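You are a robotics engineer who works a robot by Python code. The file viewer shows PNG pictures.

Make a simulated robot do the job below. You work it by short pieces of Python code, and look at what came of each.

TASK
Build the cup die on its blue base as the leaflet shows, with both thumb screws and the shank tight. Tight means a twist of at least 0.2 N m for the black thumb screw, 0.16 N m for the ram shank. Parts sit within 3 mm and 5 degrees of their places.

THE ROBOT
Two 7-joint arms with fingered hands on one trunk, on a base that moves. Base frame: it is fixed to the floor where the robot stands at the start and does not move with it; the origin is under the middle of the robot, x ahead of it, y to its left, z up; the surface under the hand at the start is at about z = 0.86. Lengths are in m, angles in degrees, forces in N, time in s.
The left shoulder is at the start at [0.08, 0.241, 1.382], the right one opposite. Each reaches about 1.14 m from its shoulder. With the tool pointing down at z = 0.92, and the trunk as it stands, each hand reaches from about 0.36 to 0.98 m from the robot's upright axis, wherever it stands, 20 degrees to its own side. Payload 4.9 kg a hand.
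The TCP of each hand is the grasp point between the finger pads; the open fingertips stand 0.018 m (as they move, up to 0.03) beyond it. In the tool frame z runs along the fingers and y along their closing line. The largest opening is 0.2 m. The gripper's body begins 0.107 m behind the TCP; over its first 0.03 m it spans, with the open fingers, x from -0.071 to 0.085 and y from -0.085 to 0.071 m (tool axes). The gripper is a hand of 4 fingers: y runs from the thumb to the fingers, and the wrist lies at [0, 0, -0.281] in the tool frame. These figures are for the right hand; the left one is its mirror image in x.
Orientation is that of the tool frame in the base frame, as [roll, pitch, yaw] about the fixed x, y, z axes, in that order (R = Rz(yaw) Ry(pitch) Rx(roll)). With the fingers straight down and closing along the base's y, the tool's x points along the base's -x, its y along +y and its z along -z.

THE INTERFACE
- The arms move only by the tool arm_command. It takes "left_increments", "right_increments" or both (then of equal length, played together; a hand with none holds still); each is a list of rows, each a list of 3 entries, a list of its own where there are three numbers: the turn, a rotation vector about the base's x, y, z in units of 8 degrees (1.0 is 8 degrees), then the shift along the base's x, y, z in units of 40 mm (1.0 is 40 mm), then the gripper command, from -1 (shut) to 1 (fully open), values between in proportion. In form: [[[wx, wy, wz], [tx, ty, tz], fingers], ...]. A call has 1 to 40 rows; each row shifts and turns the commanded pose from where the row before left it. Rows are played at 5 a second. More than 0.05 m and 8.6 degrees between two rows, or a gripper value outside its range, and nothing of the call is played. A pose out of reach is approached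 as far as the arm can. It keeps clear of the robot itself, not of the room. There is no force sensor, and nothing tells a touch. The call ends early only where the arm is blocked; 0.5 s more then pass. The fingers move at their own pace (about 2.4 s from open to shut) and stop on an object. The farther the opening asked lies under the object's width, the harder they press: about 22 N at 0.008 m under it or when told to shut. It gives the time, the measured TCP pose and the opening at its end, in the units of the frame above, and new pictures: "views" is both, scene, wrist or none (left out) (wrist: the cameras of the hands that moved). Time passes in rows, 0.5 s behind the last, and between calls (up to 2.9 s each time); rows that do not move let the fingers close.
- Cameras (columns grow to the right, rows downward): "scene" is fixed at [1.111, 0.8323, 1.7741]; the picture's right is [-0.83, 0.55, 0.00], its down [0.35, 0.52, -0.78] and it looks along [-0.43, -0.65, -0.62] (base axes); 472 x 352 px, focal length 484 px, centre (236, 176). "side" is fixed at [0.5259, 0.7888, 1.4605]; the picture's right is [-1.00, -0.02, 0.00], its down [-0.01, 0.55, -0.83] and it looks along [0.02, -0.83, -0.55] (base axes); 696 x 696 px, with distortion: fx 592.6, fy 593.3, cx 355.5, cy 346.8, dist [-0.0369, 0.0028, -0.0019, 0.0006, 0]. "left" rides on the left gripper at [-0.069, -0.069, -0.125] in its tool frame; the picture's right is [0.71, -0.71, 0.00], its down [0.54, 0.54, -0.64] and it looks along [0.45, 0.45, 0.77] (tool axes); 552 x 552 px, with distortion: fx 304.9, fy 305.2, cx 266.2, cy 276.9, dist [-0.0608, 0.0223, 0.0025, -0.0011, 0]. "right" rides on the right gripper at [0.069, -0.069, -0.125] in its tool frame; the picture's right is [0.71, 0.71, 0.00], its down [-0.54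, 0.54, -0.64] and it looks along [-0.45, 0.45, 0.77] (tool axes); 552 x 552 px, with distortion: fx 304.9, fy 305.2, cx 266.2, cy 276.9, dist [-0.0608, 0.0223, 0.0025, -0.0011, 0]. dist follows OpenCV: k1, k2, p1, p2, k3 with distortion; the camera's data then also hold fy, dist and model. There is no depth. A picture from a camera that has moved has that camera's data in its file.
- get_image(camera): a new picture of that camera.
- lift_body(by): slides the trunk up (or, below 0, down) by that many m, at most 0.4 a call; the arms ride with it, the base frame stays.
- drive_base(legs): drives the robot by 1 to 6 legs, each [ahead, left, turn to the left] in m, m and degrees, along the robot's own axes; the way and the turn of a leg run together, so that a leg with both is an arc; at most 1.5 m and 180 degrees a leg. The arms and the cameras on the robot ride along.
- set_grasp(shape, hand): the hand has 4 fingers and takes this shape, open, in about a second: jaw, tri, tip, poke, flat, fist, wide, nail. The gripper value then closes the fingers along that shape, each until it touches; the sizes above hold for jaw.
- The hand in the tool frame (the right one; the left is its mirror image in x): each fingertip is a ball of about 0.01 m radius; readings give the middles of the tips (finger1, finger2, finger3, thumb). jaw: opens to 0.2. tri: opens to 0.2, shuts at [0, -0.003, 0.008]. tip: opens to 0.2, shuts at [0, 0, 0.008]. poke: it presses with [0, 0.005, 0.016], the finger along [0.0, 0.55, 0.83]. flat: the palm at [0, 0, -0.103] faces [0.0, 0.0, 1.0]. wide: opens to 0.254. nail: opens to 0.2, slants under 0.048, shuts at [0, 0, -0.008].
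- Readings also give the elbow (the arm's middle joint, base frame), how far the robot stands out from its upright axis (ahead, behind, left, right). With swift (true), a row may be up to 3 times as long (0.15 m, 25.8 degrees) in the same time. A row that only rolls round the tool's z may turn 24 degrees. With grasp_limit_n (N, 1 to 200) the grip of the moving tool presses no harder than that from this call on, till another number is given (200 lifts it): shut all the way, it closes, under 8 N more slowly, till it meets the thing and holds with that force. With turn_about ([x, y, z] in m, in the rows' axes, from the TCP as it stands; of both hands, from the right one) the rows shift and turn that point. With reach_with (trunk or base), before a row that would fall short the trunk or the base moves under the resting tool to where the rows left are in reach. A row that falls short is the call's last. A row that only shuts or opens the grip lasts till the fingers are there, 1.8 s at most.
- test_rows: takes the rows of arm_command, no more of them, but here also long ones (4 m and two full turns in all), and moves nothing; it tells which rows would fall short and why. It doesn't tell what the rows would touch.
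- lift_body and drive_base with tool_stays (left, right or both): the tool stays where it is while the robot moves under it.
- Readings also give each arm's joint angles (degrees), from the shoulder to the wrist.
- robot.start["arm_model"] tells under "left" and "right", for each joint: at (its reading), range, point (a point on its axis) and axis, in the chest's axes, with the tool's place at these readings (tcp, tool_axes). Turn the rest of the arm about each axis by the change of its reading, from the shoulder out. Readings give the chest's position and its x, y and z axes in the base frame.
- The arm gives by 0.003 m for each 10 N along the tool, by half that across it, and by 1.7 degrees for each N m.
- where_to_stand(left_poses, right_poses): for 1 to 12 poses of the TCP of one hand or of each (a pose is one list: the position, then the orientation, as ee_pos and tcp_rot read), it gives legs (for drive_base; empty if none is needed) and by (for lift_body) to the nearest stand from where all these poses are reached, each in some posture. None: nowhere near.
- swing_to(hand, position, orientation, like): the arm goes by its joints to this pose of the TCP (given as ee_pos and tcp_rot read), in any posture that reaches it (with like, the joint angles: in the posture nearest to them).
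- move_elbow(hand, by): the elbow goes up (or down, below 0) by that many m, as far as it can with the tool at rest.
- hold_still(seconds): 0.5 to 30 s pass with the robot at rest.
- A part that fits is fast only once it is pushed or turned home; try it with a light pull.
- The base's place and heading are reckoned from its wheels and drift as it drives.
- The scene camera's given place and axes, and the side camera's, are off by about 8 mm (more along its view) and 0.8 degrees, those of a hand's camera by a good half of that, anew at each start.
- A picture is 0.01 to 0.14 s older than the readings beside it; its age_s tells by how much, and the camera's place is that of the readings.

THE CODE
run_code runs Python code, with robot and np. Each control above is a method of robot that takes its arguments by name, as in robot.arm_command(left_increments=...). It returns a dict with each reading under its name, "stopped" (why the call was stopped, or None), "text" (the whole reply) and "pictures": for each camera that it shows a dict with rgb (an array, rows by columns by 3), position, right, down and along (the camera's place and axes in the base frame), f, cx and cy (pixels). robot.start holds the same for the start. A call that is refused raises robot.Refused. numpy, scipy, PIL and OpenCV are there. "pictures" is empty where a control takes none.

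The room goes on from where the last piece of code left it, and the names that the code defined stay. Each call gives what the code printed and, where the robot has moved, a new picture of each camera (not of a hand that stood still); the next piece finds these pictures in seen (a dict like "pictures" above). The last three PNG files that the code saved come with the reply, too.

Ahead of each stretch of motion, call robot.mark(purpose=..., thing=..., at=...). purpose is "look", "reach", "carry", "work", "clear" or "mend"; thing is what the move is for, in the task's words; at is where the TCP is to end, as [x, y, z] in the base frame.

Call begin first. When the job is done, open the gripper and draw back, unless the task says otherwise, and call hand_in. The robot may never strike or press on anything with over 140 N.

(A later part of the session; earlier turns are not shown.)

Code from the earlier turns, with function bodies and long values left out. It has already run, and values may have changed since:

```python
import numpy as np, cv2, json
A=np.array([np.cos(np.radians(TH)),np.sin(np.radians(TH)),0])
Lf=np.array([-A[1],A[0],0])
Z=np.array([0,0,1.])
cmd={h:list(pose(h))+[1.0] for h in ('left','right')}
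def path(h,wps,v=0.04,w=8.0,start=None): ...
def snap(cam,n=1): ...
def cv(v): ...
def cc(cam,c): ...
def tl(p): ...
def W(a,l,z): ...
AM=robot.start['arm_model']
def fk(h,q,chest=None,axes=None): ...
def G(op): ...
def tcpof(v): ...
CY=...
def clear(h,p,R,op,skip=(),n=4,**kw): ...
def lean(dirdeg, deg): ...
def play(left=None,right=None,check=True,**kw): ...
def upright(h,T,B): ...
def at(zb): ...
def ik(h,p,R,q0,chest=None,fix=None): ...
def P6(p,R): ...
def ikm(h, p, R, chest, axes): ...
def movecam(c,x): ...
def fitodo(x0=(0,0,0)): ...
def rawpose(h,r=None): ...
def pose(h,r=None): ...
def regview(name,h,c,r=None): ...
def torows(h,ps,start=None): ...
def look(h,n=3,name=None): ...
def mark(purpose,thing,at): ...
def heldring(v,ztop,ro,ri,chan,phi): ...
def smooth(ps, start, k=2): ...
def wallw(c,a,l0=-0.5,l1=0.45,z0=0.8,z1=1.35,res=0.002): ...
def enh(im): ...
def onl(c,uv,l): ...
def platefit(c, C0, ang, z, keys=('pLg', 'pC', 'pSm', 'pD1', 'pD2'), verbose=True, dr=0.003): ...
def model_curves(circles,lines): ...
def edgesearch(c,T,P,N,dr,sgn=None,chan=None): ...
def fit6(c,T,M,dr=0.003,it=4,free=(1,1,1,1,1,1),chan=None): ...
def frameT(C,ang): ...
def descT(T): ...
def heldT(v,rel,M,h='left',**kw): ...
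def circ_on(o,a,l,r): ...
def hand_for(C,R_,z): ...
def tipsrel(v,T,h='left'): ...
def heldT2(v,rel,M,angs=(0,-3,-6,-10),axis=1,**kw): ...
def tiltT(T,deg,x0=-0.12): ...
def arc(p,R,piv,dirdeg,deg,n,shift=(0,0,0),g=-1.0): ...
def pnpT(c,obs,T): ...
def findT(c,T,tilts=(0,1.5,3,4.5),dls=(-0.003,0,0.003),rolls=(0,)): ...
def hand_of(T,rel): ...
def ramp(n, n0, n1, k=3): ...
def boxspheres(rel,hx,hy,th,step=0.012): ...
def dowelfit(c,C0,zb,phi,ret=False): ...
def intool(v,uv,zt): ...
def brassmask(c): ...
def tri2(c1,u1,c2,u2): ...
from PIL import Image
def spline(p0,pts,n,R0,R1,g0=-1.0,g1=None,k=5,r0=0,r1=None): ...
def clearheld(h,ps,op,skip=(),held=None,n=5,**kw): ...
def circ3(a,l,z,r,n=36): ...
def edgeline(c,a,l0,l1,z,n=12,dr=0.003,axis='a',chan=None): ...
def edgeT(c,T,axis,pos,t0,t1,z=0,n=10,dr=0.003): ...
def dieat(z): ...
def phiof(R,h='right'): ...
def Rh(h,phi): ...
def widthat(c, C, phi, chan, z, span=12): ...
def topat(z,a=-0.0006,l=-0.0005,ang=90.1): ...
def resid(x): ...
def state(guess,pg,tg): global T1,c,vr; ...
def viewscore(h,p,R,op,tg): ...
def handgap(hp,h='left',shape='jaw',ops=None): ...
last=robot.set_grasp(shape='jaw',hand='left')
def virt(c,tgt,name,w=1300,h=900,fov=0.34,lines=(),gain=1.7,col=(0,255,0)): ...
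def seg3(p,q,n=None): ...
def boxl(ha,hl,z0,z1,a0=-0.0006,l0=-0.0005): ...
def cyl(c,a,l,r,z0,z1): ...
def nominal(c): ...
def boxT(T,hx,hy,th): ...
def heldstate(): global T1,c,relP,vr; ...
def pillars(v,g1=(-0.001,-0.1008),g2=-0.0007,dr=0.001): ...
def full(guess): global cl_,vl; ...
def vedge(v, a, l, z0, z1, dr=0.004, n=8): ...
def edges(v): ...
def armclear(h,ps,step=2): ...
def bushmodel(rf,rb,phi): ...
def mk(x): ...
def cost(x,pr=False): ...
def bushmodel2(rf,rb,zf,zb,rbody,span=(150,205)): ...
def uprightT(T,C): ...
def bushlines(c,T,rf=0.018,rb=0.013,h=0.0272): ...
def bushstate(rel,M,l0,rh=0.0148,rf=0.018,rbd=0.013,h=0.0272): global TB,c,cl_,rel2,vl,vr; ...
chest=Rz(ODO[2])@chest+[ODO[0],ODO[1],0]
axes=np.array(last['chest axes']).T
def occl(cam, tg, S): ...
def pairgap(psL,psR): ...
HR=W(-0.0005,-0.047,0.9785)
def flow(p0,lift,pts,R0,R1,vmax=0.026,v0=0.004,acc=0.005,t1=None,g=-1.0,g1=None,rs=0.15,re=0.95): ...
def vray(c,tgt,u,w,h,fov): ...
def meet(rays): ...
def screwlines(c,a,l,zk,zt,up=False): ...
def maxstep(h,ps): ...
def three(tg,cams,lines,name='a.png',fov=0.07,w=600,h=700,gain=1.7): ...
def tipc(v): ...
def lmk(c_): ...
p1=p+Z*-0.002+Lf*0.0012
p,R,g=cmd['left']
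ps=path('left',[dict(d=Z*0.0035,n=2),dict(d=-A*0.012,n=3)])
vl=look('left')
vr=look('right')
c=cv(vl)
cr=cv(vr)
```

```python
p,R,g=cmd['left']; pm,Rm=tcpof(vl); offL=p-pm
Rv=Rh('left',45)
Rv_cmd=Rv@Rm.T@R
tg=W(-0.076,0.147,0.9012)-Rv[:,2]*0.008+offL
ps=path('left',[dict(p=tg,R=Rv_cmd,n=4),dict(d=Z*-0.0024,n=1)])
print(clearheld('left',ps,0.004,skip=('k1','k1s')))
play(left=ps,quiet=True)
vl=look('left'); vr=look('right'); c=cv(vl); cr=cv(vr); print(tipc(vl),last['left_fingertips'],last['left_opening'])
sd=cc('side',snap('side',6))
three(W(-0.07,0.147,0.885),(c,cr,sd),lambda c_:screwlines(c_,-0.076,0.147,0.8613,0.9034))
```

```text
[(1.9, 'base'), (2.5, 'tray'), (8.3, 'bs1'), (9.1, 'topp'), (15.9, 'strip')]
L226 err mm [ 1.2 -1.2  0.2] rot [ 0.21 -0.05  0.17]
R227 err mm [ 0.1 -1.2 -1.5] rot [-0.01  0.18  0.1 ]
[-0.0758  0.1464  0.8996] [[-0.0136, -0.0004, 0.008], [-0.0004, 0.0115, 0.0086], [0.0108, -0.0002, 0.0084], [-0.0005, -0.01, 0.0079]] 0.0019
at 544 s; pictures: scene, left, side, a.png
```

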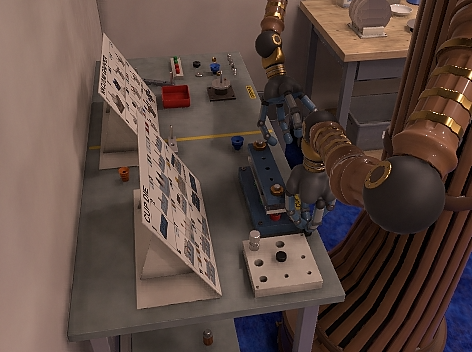

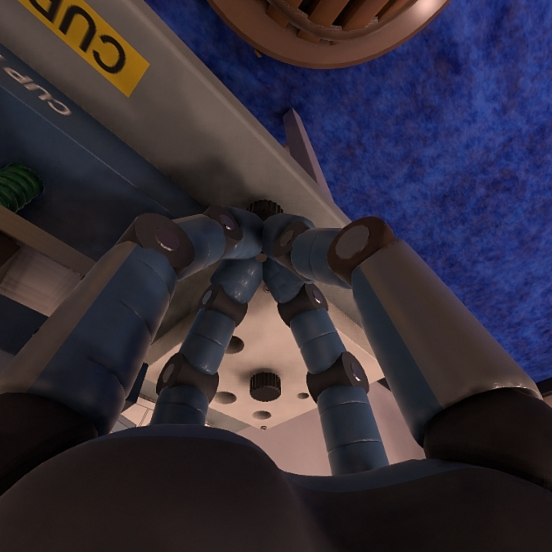

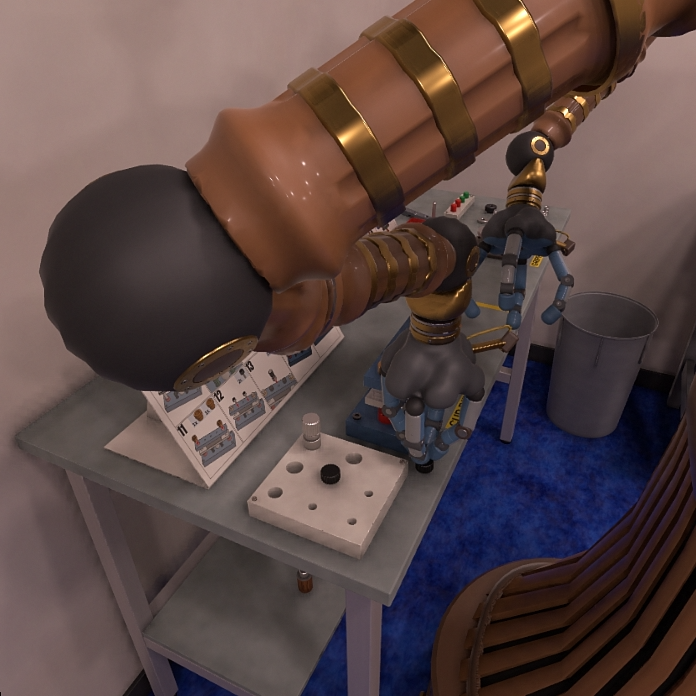

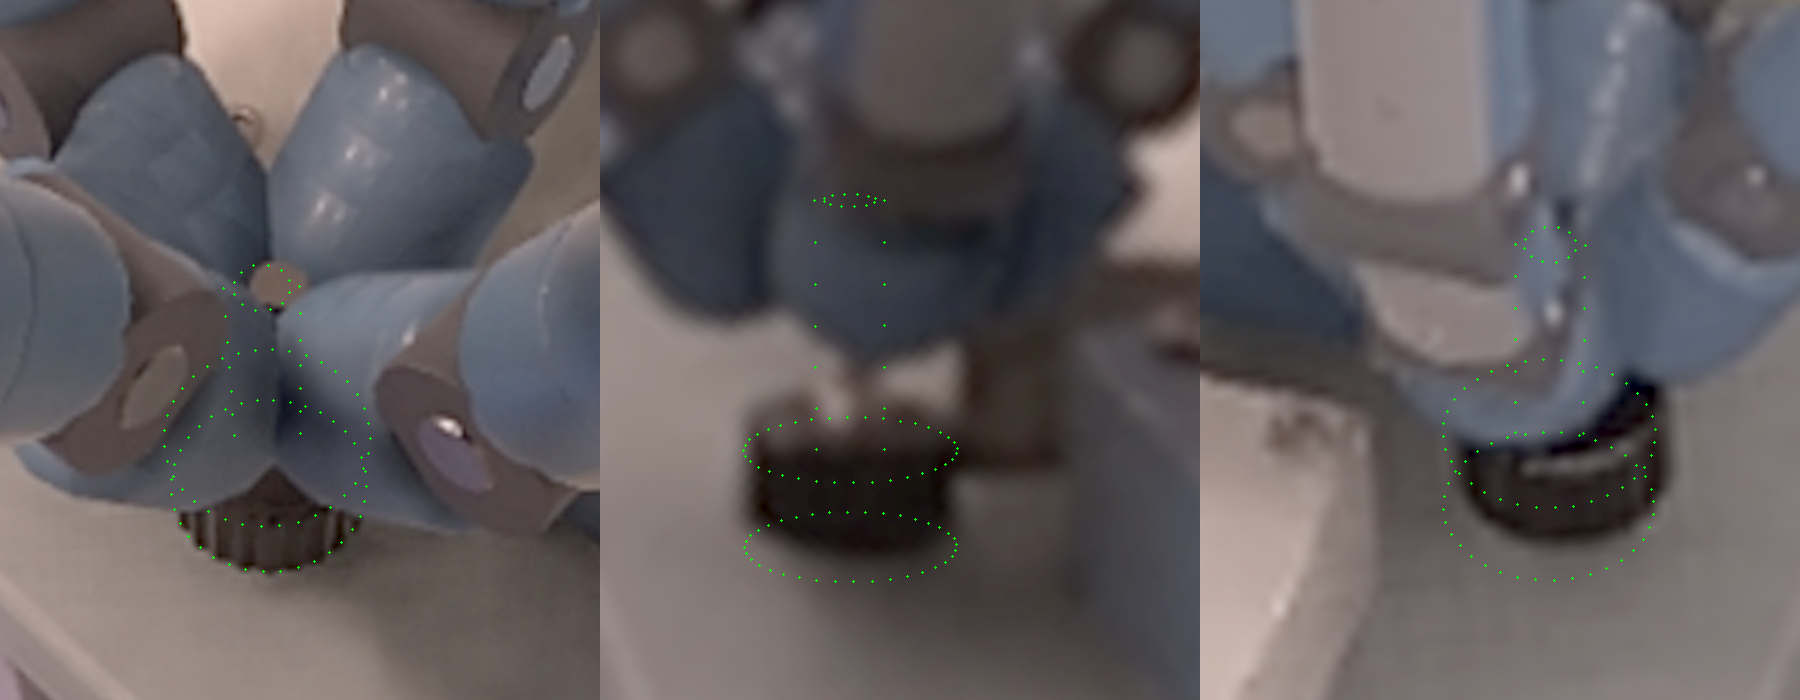

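```python
p,R,g=cmd['left']
p1=p+Z*-0.0026
ps=[(p1,R,-1.0),(p1,R,-1.0),(p1,R,G(0.012))]
play(left=ps,quiet=True)
vl=look('left'); vr=look('right'); c=cv(vl); cr=cv(vr); print(tipc(vl),last['left_fingertips'],last['left_opening'])
sd=cc('side',snap('side',6))
three(W(-0.07,0.147,0.885),(c,cr,sd),lambda c_:screwlines(c_,-0.076,0.147,0.8613,0.9034))
```

```text
L228 err mm [ 1.6 -1.8  0.9] rot [ 0.26 -0.09  0.11]
R229 err mm [ 0.1 -1.2 -1.5] rot [-0.01  0.18  0.1 ]
[-0.0755  0.1458  0.8977] [[-0.0163, -0.0001, 0.0084], [-0.0003, 0.0165, 0.0073], [0.0157, 0.0, 0.0078], [-0.0004, -0.0159, 0.009]] 0.011
at 545 s; pictures: scene, left, side, a.png
```

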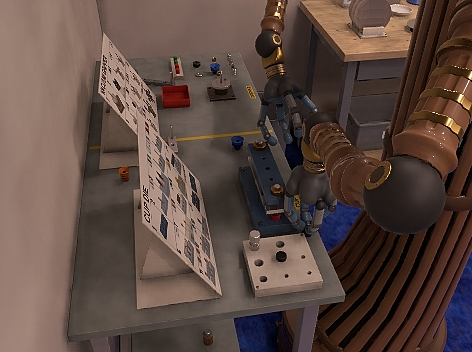

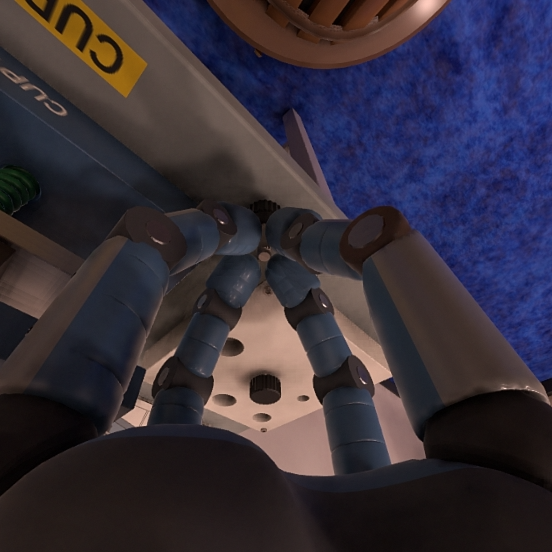

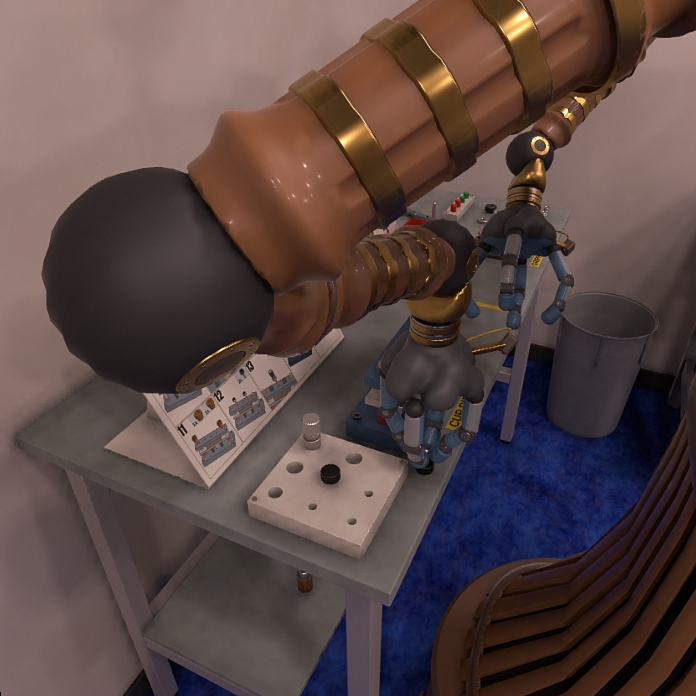

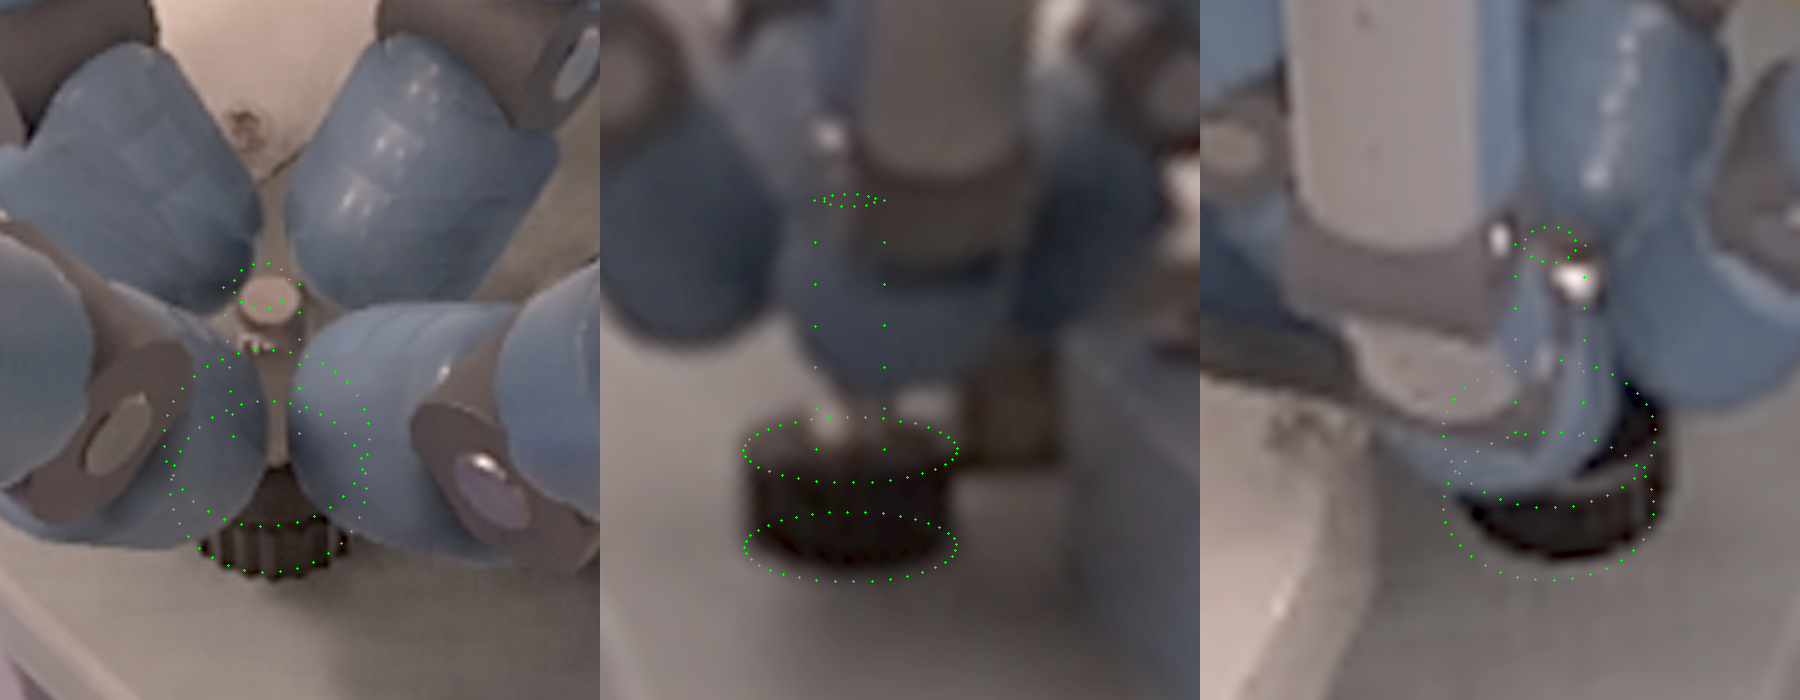

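```python
p,R,g=cmd['left']
p1=p+Z*-0.0055
ps=[(p+Z*-0.003,R,g),(p1,R,g),(p1,R,g),(p1,R,-1.0),(p1,R,-1.0)]
print(clearheld('left',[(x[0]-offL,x[1],x[2]) for x in ps],0.012,skip=('k1','k1s')))
play(left=ps,quiet=True,grasp_limit_n=9)
vl=look('left'); vr=look('right'); c=cv(vl); cr=cv(vr); print(tipc(vl),last['left_fingertips'],last['left_opening'])
sd=cc('side',snap('side',6))
three(W(-0.07,0.147,0.885),(c,cr,sd),lambda c_:screwlines(c_,-0.0762,0.1457,0.8613,0.9034))
```

```text
[(5.7, 'tray'), (7.8, 'base'), (9.7, 'topp'), (15.6, 'strip'), (15.8, 'bs1')]
L230 err mm [ 0.9 -0.9  0.6] rot [ 0.25 -0.09  0.12]
R231 err mm [ 0.2 -1.1 -1.6] rot [-0.01  0.18  0.1 ]
[-0.0762  0.1467  0.8919] [[-0.0122, 0.0001, 0.0083], [-0.0001, 0.0117, 0.0085], [0.0115, -0.0002, 0.0071], [0.0002, -0.0101, 0.0091]] 0.0
at 547 s; pictures: scene, left, side, a.png
```

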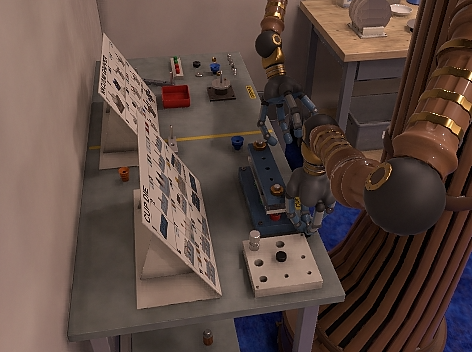

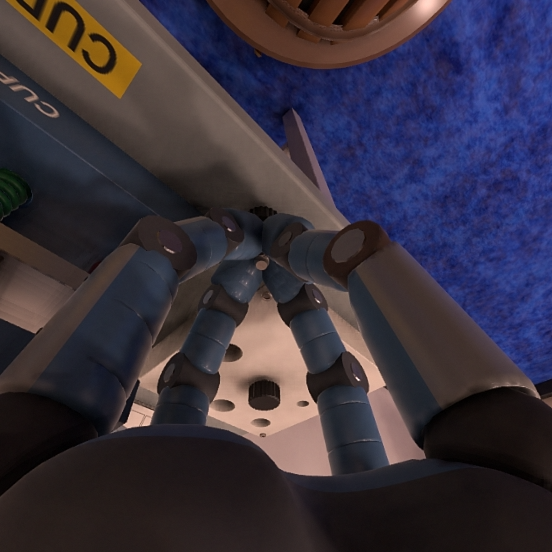

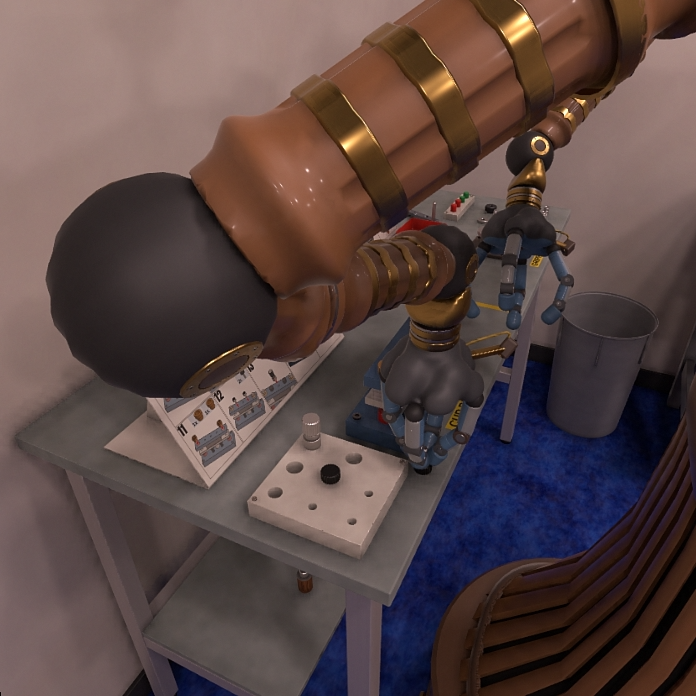

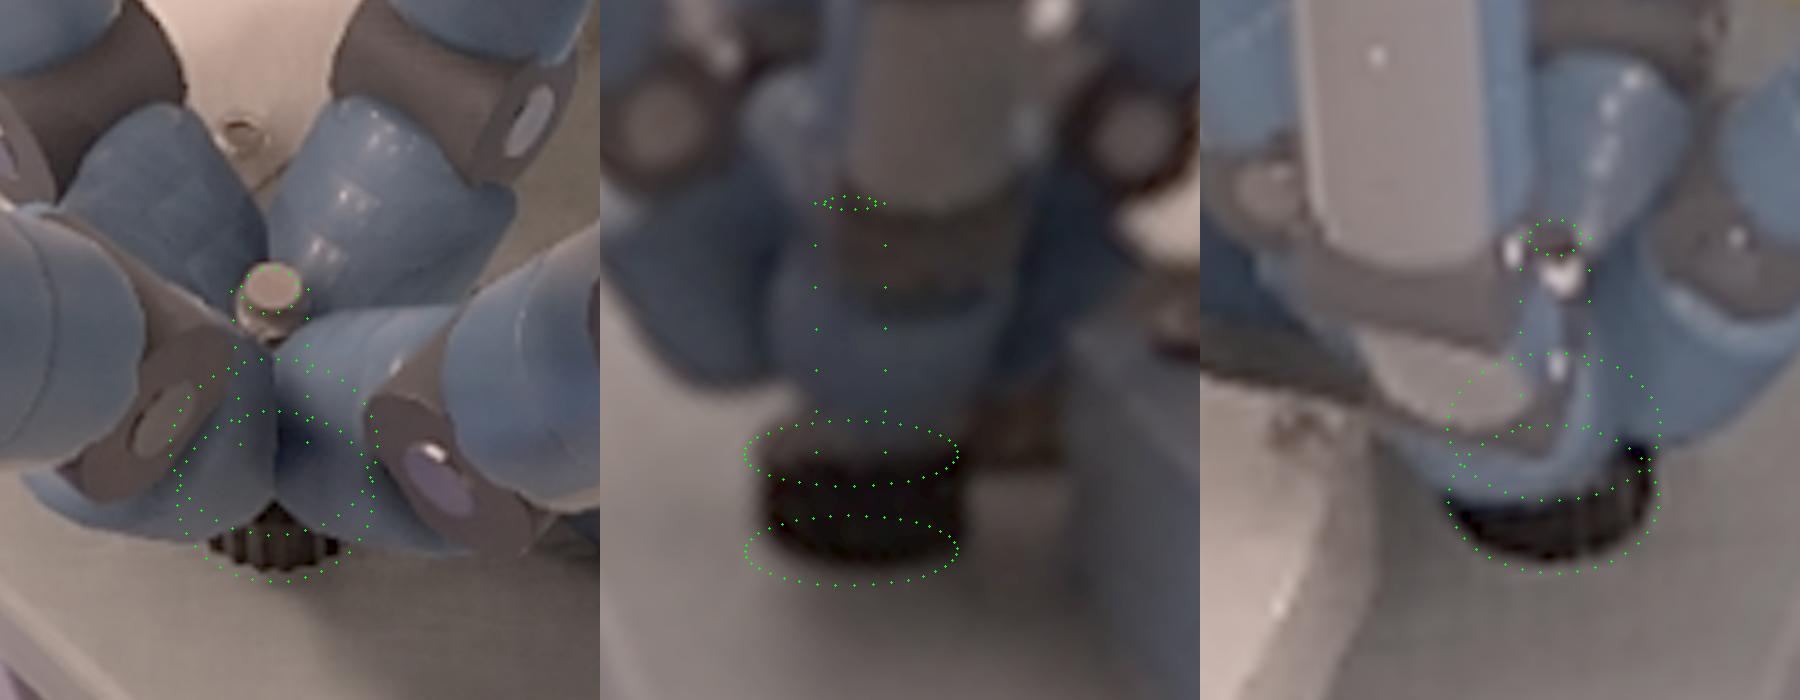

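```python
for ph in (-90,0,90,180,250): print(ph,np.round(ikm('right',HR+Z*0.03,Rh('right',ph),chest,axes)[0]))
print(np.round(AM['right']['range']))
heldS=np.array([[0,0,0.0314,0.0135],[0,0,0.02,0.005],[0,0,0,0.005]])
del CY['k1'],CY['k1s']
res=[]
for a_ in (0.0,0.05,0.1):
  for l_ in (0.0,0.08):
    for z_ in (1.07,1.12):
      for le in (80,90,100):
        for ld in (90,105):
          RL=lean(ld,le)@Rh('left',45); u=RL[:,2]; cpt=W(a_,l_,z_)
          RR=lean(ld+180,180-le)@Rh('right',0)
          pL=cpt-u*0.0314; pR=cpt+u*0.008
          ql,el,ml=ikm('left',pL,RL,chest,axes); qr,er,mr=ikm('right',pR,RR,chest,axes)
          cl=min(clear('left',pL,RL,0.004)[0][0],clear('right',pR,RR,0.045)[0][0])
          res.append((min(ml,mr) if max(el,er)<1 else -1,cl,a_,l_,z_,le,ld,np.round(ql),np.round(qr)))
res.sort(key=lambda x:-x[0])
for x in res[:25]: print(x)
```

```text
-90 [  41.   67. -118.  131.   54.  -86.  144.]
0 [  41.   67. -118.  131.   55.  -85.   55.]
90 [  41.   67. -118.  131.   55.  -85.  -35.]
180 [  43.   65. -118.  131.   54.  -87.  233.]
250 [  42.   67. -118.  131.   54.  -86.  164.]
[[-107.  107.]
 [ -66.  124.]
 [-147.  147.]
 [   2.  147.]
 [-164.  164.]
 [-115.  115.]
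 [-172.  172.]]
(np.float64(23.75441199825437), 79.1, 0.1, 0.08, 1.12, 90, 90, array([  82.,   49., -115.,  100.,  140.,  -61.,  -13.]), array([  77.,   42., -118.,  106.,  132.,  -42.,  -53.]))
(np.float64(23.30321425138324), 74.5, 0.1, 0.0, 1.12, 90, 90, array([  76.,   46., -116.,  103.,  138.,  -51.,  -11.]), array([  84.,   47., -120.,  106.,  138.,  -49.,  -57.]))
(np.float64(22.218969327168935), 31.4, 0.1, 0.0, 1.07, 90, 90, array([  74.,   45., -118.,   96.,  142.,  -53.,  -19.]), array([  82.,   45., -122.,   99.,  141.,  -51.,  -64.]))
(np.float64(21.90667285156229), 31.9, 0.1, 0.08, 1.07, 90, 90, array([  80.,   47., -117.,   93.,  142.,  -62.,  -19.]), array([  75.,   41., -121.,  100.,  139.,  -43.,  -62.]))
(np.float64(18.78618503207258), 26.7, 0.05, 0.08, 1.07, 90, 90, array([  87.,   49., -124.,  100.,  141.,  -60.,  -20.]), array([  83.,   41., -128.,  105.,  134.,  -42.,  -61.]))
(np.float64(18.604261795228098), 73.0, 0.05, 0.08, 1.12, 90, 90, array([  88.,   51., -122.,  107.,  140.,  -59.,  -14.]), array([  85.,   41., -126.,  112.,  127.,  -41.,  -52.]))
(np.float64(17.961008891613517), 12.9, 0.05, 0.0, 1.07, 90, 90, array([  81.,   46., -125.,  102.,  139.,  -51.,  -19.]), array([  89.,   46., -129.,  105.,  139.,  -49.,  -65.]))
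(np.float64(16.757012264651422), 56.9, 0.05, 0.08, 1.12, 80, 90, array([  88.,   55., -120.,  113.,  129.,  -54.,   -2.]), array([  83.,   40., -128.,  105.,  147.,  -45.,  -71.]))
(np.float64(16.443658220815948), 62.0, 0.05, 0.0, 1.12, 90, 90, array([  83.,   47., -123.,  109.,  136.,  -50.,  -12.]), array([  91.,   48., -127.,  112.,  136.,  -47.,  -58.]))
(np.float64(15.834113159128435), 49.6, 0.05, 0.0, 1.12, 100, 90, array([  82.,   44., -125.,  102.,  148.,  -56.,  -24.]), array([  91.,   49., -124.,  118.,  118.,  -45.,  -40.]))
(np.float64(15.803626305301336), 42.9, 0.1, 0.0, 1.07, 90, 105, array([  91.,   41., -129.,  106.,  134.,  -40.,  -31.]), array([  68.,   47., -113.,   89.,  142.,  -66.,  -49.]))
(np.float64(15.614655518518418), 68.1, 0.05, 0.08, 1.12, 100, 90, array([  88.,   46., -123.,   99.,  148.,  -65.,  -23.]), array([  85.,   42., -123.,  118.,  106.,  -41.,  -30.]))
(np.float64(15.614635476484665), 59.5, 0.1, 0.0, 1.12, 100, 105, array([  90.,   40., -129.,  105.,  148.,  -43.,  -43.]), array([  70.,   52., -110.,  102.,  131.,  -60.,  -33.]))
(np.float64(15.442605335224869), 44.7, 0.05, 0.0, 1.12, 80, 90, array([  83.,   49., -120.,  116.,  120.,  -47.,    5.]), array([  90.,   45., -129.,  105.,  149.,  -53.,  -71.]))
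(np.float64(14.867996260261208), 78.6, 0.1, 0.08, 1.12, 100, 90, array([  81.,   45., -116.,   93.,  149.,  -67.,  -21.]), array([  77.,   42., -115.,  112.,  112.,  -42.,  -32.]))
(np.float64(14.42408251013535), 63.1, 0.1, 0.0, 1.12, 80, 90, array([  76.,   49., -113.,  109.,  123.,  -49.,    4.]), array([  83.,   43., -121.,   99.,  150.,  -56.,  -69.]))
(np.float64(14.313895094982627), 27.2, 0.05, 0.08, 1.07, 100, 90, array([  86.,   44., -124.,   92.,  150.,  -68.,  -29.]), array([  85.,   41., -126.,  112.,  111.,  -41.,  -39.]))
(np.float64(14.134614686309334), 77.8, 0.1, 0.0, 1.12, 100, 90, array([  75.,   43., -117.,   96.,  150.,  -58.,  -23.]), array([  84.,   48., -117.,  112.,  121.,  -47.,  -40.]))
(np.float64(14.097221301860685), 69.4, 0.1, 0.08, 1.12, 80, 90, array([  81.,   53., -113.,  107.,  130.,  -56.,   -2.]), array([  75.,   40., -120.,   99.,  150.,  -47.,  -71.]))
(np.float64(13.838802722253703), 63.2, 0.1, 0.0, 1.12, 80, 105, array([  93.,   41., -123.,  119.,  104.,  -40.,    2.]), array([  69.,   44., -111.,   89.,  149.,  -71.,  -50.]))
(np.float64(13.663112029600569), 76.6, 0.1, 0.0, 1.12, 90, 105, array([  93.,   41., -127.,  113.,  126.,  -39.,  -21.]), array([  71.,   48., -111.,   96.,  141.,  -65.,  -42.]))
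(np.float64(13.381854918318993), 11.6, 0.05, 0.0, 1.07, 100, 90, array([  80.,   42., -126.,   94.,  151.,  -59.,  -30.]), array([  90.,   48., -127.,  112.,  122.,  -45.,  -48.]))
(np.float64(13.320444220777304), 47.4, 0.1, 0.08, 1.07, 90, 105, array([  94.,   46., -127.,  104.,  141.,  -47.,  -36.]), array([  60.,   45., -112.,   89.,  144.,  -58.,  -49.]))
(np.float64(13.175416538979562), -2.9, 0.05, 0.0, 1.07, 80, 90, array([  82.,   48., -123.,  110.,  123.,  -47.,   -3.]), array([  88.,   43., -130.,   97.,  151.,  -57.,  -77.]))
(np.float64(13.153574600114354), 38.1, 0.1, 0.0, 1.07, 80, 105, array([  93.,   41., -126.,  113.,  109.,  -39.,   -7.]), array([  66.,   43., -112.,   81.,  151.,  -73.,  -56.]))
at 547 s; pictures: none, as the robot has not moved
```

```python
cpt=W(0.09,0.05,1.095)
RLh=lean(90,90)@Rh('left',45); u=RLh[:,2]; RRh=lean(270,90)@Rh('right',90)
pLh=cpt-u*0.0314; pRh=cpt+u*(0.008+0.04)
p,R,g=cmd['left']
psL=flow(p,0.045,[W(-0.06,0.165,0.99),W(0.0,0.16,1.07),pLh],R,RLh,vmax=0.0155,v0=0.003,acc=0.003,rs=0.2,re=1.0)
print(len(psL),maxstep('left',psL),clearheld('left',psL[2:],0.004,held=heldS))
p2,R2,g2=cmd['right']
psR=flow(p2,0,[W(-0.095,-0.15,1.04),W(-0.02,-0.105,1.11),W(0.06,-0.05,1.11),pRh],R2,RRh,vmax=0.0165,v0=0.003,acc=0.003,g=g2,g1=G(0.045),rs=0.05,re=0.9)
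print(len(psR),maxstep('right',psR),clearheld('right',psR,0.1))
N=max(len(psL),len(psR)); psR=[tuple(cmd['right'])]*(N-len(psR))+psR; psL=psL+[psL[-1]]*(N-len(psL))
print(pairgap(psL,psR))
print(robot.test_rows(left_increments=torows('left',psL),right_increments=torows('right',psR))['text'])
```

```text
25 (np.float64(15.0), np.float64(6.5)) [(2.6, 'table'), (10.5, 'topp'), (10.5, 'tray'), (12.5, 'base'), (17.5, 'strip')]
25 (np.float64(16.2), np.float64(4.6)) [(20.2, 'topp'), (31.1, 'pR'), (35.3, 'strip'), (36.5, 'B1s'), (55.8, 'table')]
[159, 159, 159, 159, 160, 163, 171, 183, 196, 206, 208, 209, 208, 207, 205, 198, 182, 165, 147, 127, 106, 83, 65, 53, 47]
every row is in reach
left fingertips at the last pose, as now bent (base frame): [[0.561, 0.057, 1.107], [0.572, 0.051, 1.095], [0.561, 0.057, 1.084], [0.552, 0.061, 1.095]]
right fingertips at the last pose, as now bent (base frame): [[0.496, 0.017, 1.053], [0.496, 0.017, 1.137], [0.572, -0.018, 1.136], [0.572, -0.018, 1.052]]
at 547 s; pictures: scene, side
```

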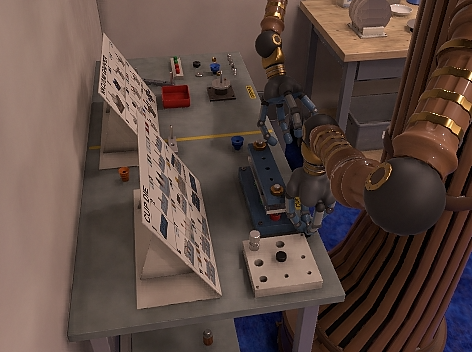

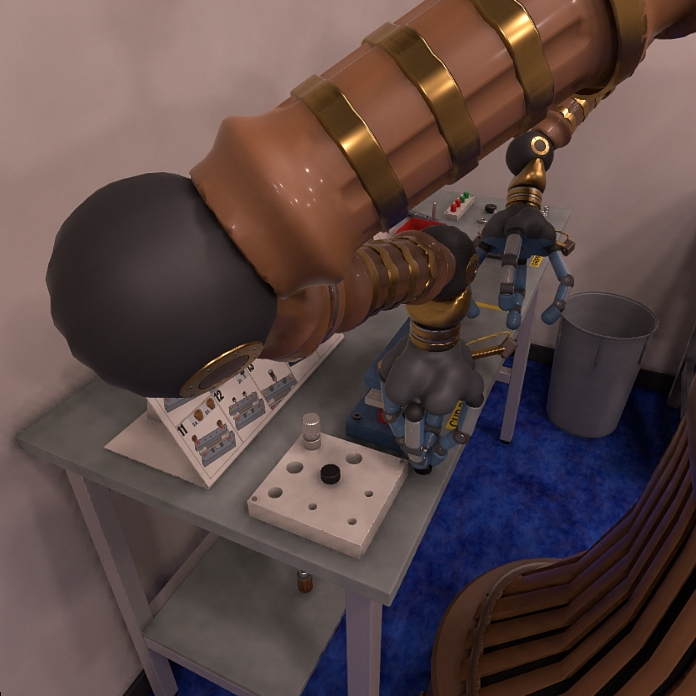

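```python
for h,ps_ in (('left',psL),('right',psR)):
    print(h,[np.round(tl(fk(h,ikm(h,x[0],x[1],chest,axes)[0],chest,axes)[2][3]),2).tolist() for x in ps_[::6]], armclear(h,ps_,step=4))
print('side cam',tl(sd['position']))
im0=cv(vl)
mark('mend','black thumb screw',pLh)
play(left=psL[:3],quiet=True)
vl=look('left'); c=cv(vl); print(tipc(vl),last['left_fingertips'],last['left_opening'])
def sbs(cs,box,s,name,gain=1.8):
    ims=[np.clip(cv2.resize(c_['rgb'][box[1]:box[3],box[0]:box[2]],None,fx=s,fy=s,interpolation=cv2.INTER_CUBIC).astype(float)*gain,0,255).astype(np.uint8) for c_ in cs]
    Image.fromarray(np.hstack(ims)).save(name)
sbs((im0,c),(230,185,300,295),8,'a.png')
```

```text
left [[-0.13, 0.55, 1.27], [-0.13, 0.57, 1.29], [-0.26, 0.65, 1.36], [-0.3, 0.61, 1.28], [-0.25, 0.56, 1.22]] (((150.1, 'leaf1'), 23), 8)
right [[-0.32, -0.64, 1.34], [-0.34, -0.65, 1.37], [-0.34, -0.63, 1.32], [-0.28, -0.57, 1.25], [-0.22, -0.53, 1.21]] (((147.1, 'strut2'), 23), 4)
side cam [-0.2503  0.7297  1.4637]
L232 err mm [ 1.4 -1.7  0.2] rot [ 0.2  -0.04  0.03]
[-0.0757  0.1459  0.9089] [[-0.0122, 0.0001, 0.0083], [-0.0001, 0.0117, 0.0085], [0.0101, 0.0003, 0.0076], [0.0002, -0.0101, 0.0091]] 0.0003
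at 548 s; pictures: scene, left, side, a.png
```

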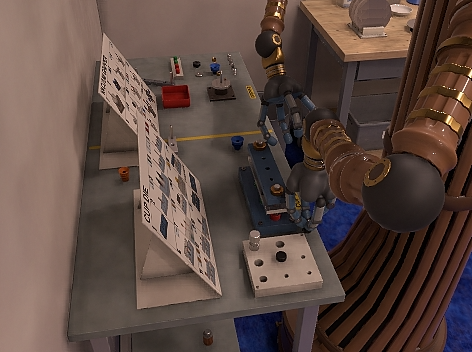

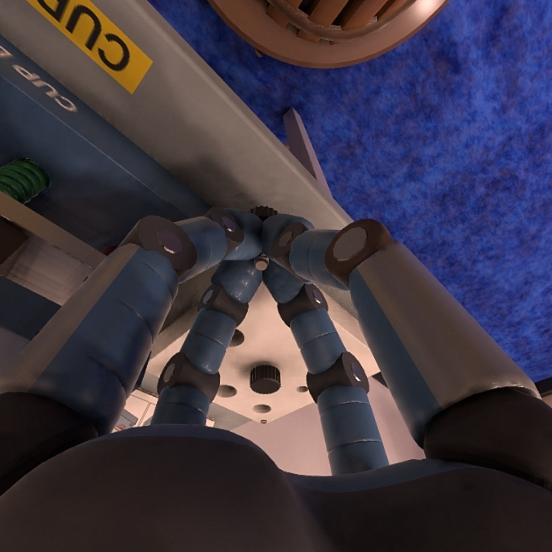

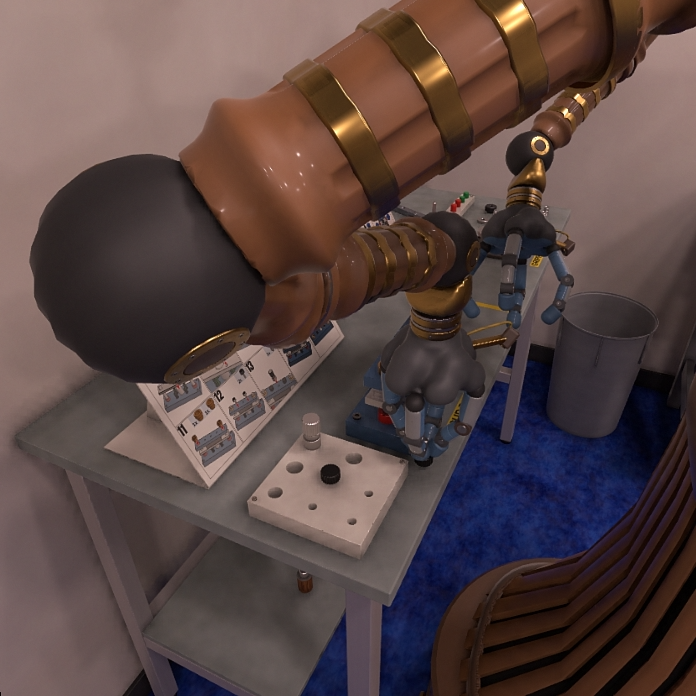

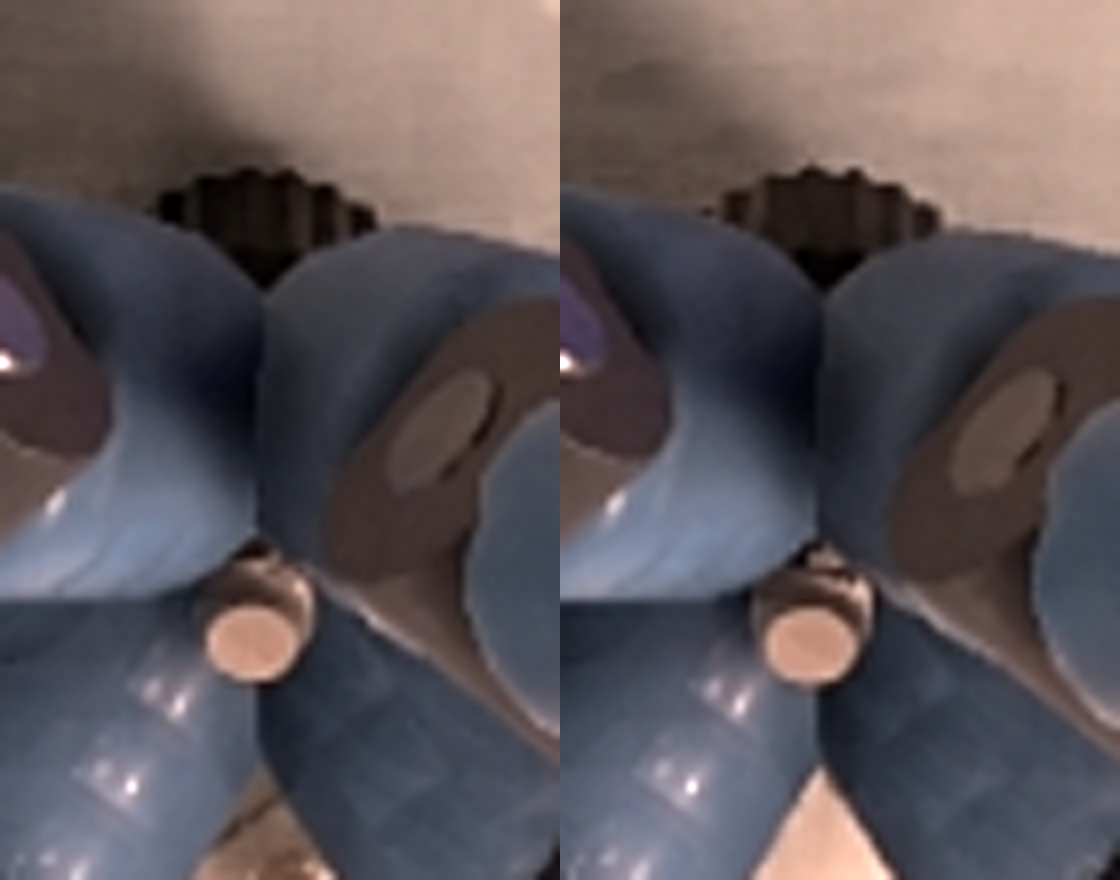

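```python
p,R,g=cmd['left']
psL=flow(p,0.027,[W(-0.06,0.165,0.99),W(0.0,0.16,1.07),pLh],R,RLh,vmax=0.0155,v0=0.004,acc=0.003,rs=0.15,re=1.0)
print(len(psL),maxstep('left',psL),clearheld('left',psL,0.004,held=heldS))
psR=[x for x in psR]; N=max(len(psL),len(psR)); psR=[tuple(cmd['right'])]*(N-len(psR))+psR; psL=psL+[psL[-1]]*(N-len(psL))
print(min(pairgap(psL,psR)))
im0=c
play(left=psL,right=psR)
vl=look('left'); vr=look('right'); c=cv(vl); cr=cv(vr); print(tipc(vl),last['left_fingertips'],tipc(vr))
sbs((im0,c),(230,185,300,295),8,'a.png')
sd=cc('side',snap('side',6)); sc=cc('scene',snap('scene',6))
three(cpt,(cr,sd,sc),lambda c_:[],name='b.png',fov=0.12)
```

```text
23 (np.float64(15.4), np.float64(6.6)) [(10.6, 'topp'), (11.0, 'tray'), (13.3, 'table'), (15.6, 'base'), (20.5, 'strip')]
47
t 553.7 stopped None
left pos [0.5642 0.0658 1.0954] err mm [1.7 1.7 0.4] rot err [ 0.2 -0.1 -0.2] open 0.0002 q [82.2, 46.0, -117.3, 100.2, 137.5, -59.1, -13.6]
right pos [ 0.5293 -0.009   1.0923] err mm [-0.4 -0.9 -2.7] rot err [-0.   0.5  0.2] open 0.0454 q [89.2, 40.0, -120.7, 104.8, 128.7, -53.7, -143.3]
L233 err mm [0.5 1.8 1.1] rot [ 0.23 -0.11 -0.19]
R234 err mm [-0.1 -0.5 -3.4] rot [0.   0.48 0.23]
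[0.0905 0.0752 1.0961] [[-0.0114, -0.0005, 0.0078], [-0.0008, 0.0108, 0.0095], [0.0101, 0.0003, 0.0076], [0.0002, -0.0101, 0.0091]] [0.0898 0.0095 1.0916]
at 554 s; pictures: scene, right, left, side, a.png, b.png
```

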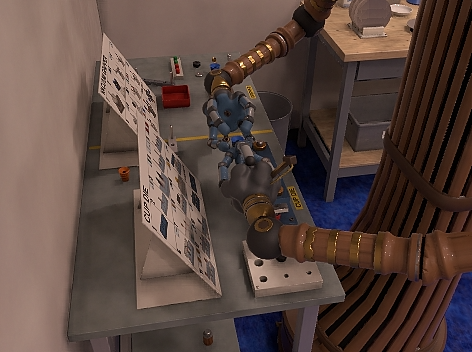

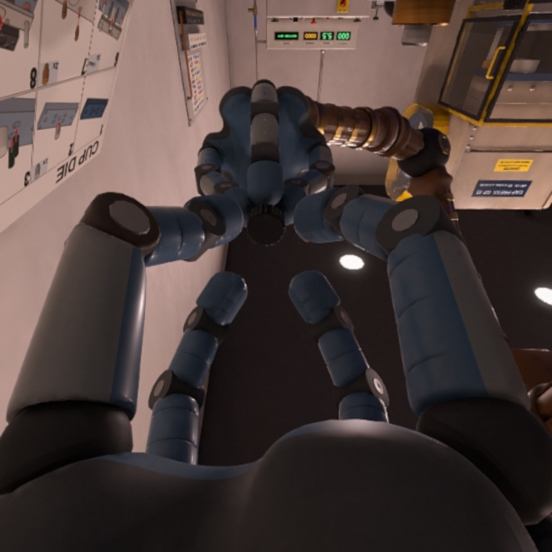

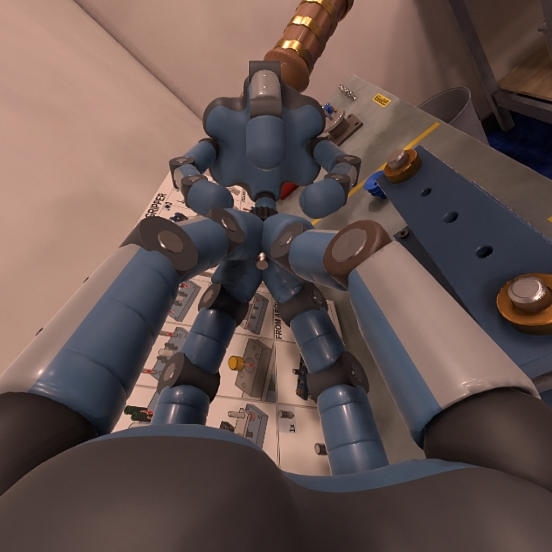

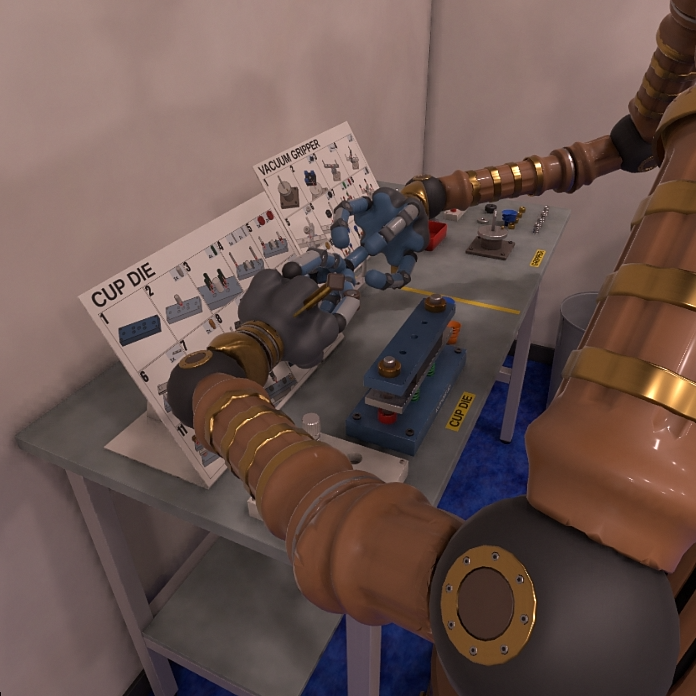

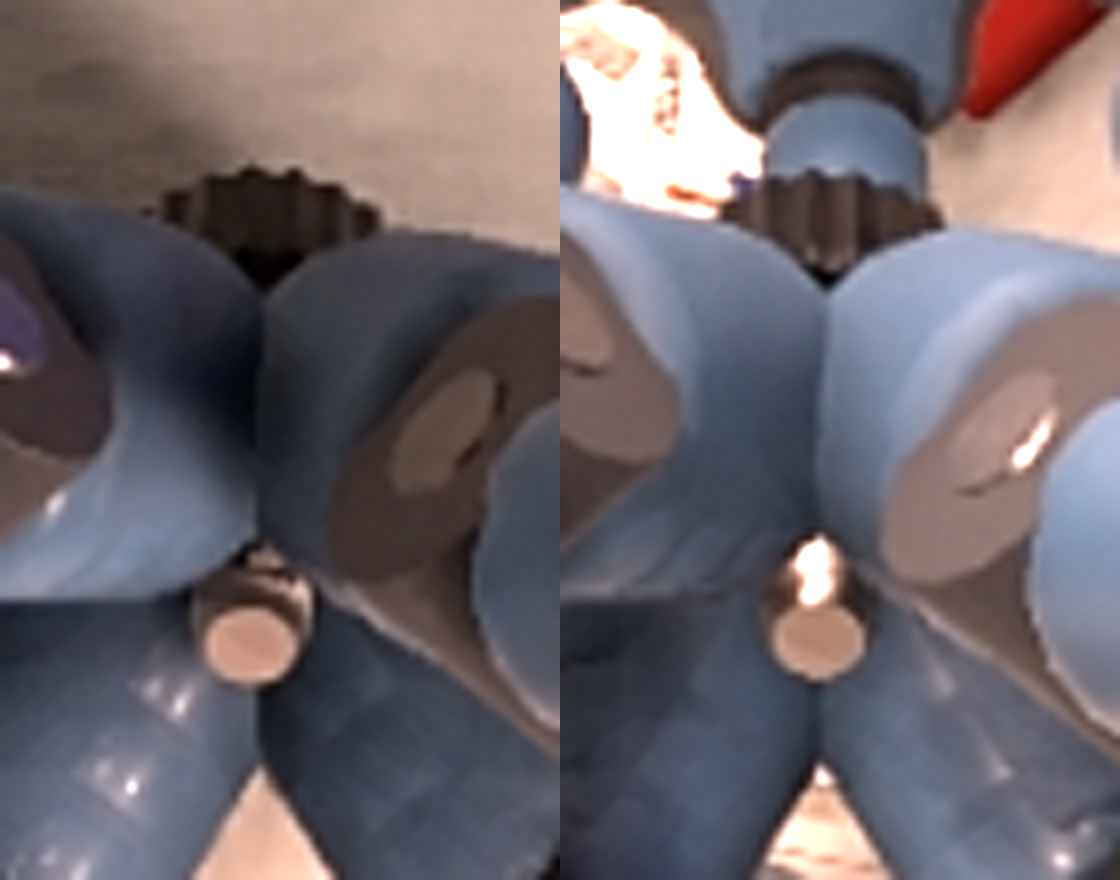

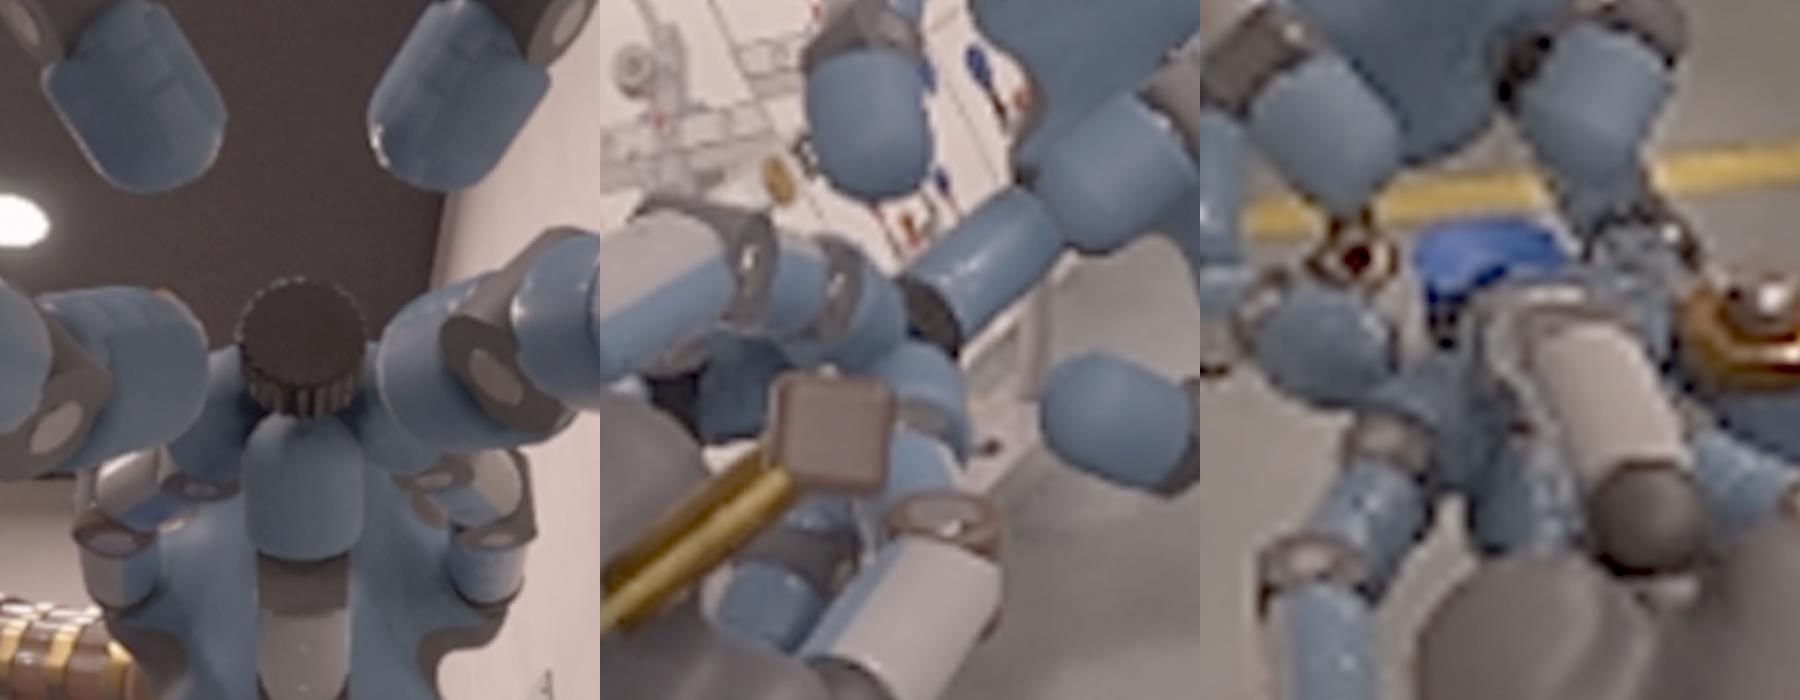

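```python
def circT(p,R,z,r,n=36,xy=(0,0)): return [p+R@np.array([xy[0]+r*np.cos(t),xy[1]+r*np.sin(t),z]) for t in np.linspace(0,2*np.pi,n,endpoint=False)]
pl,Rl=tcpof(vl); pr_,Rr=tcpof(vr)
def scrL(c_): return [circT(pl,Rl,0.0374,0.0125),circT(pl,Rl,0.0254,0.0125),circT(pl,Rl,-0.0046,0.0028,12)]
three(pl+Rl[:,2]*0.025,(cr,c,sd),scrL,fov=0.06,gain=2.2)
kf=pl+Rl[:,2]*0.0374; print('knob face in right tool',np.round(Rr.T@(kf-pr_)*1000,1),'axis',np.round(Rr.T@Rl[:,2],3))
```

```text
knob face in right tool [-3.6  2.7 44.2] axis [ 0.011 -0.    -1.   ]
at 554 s; pictures: a.png
```

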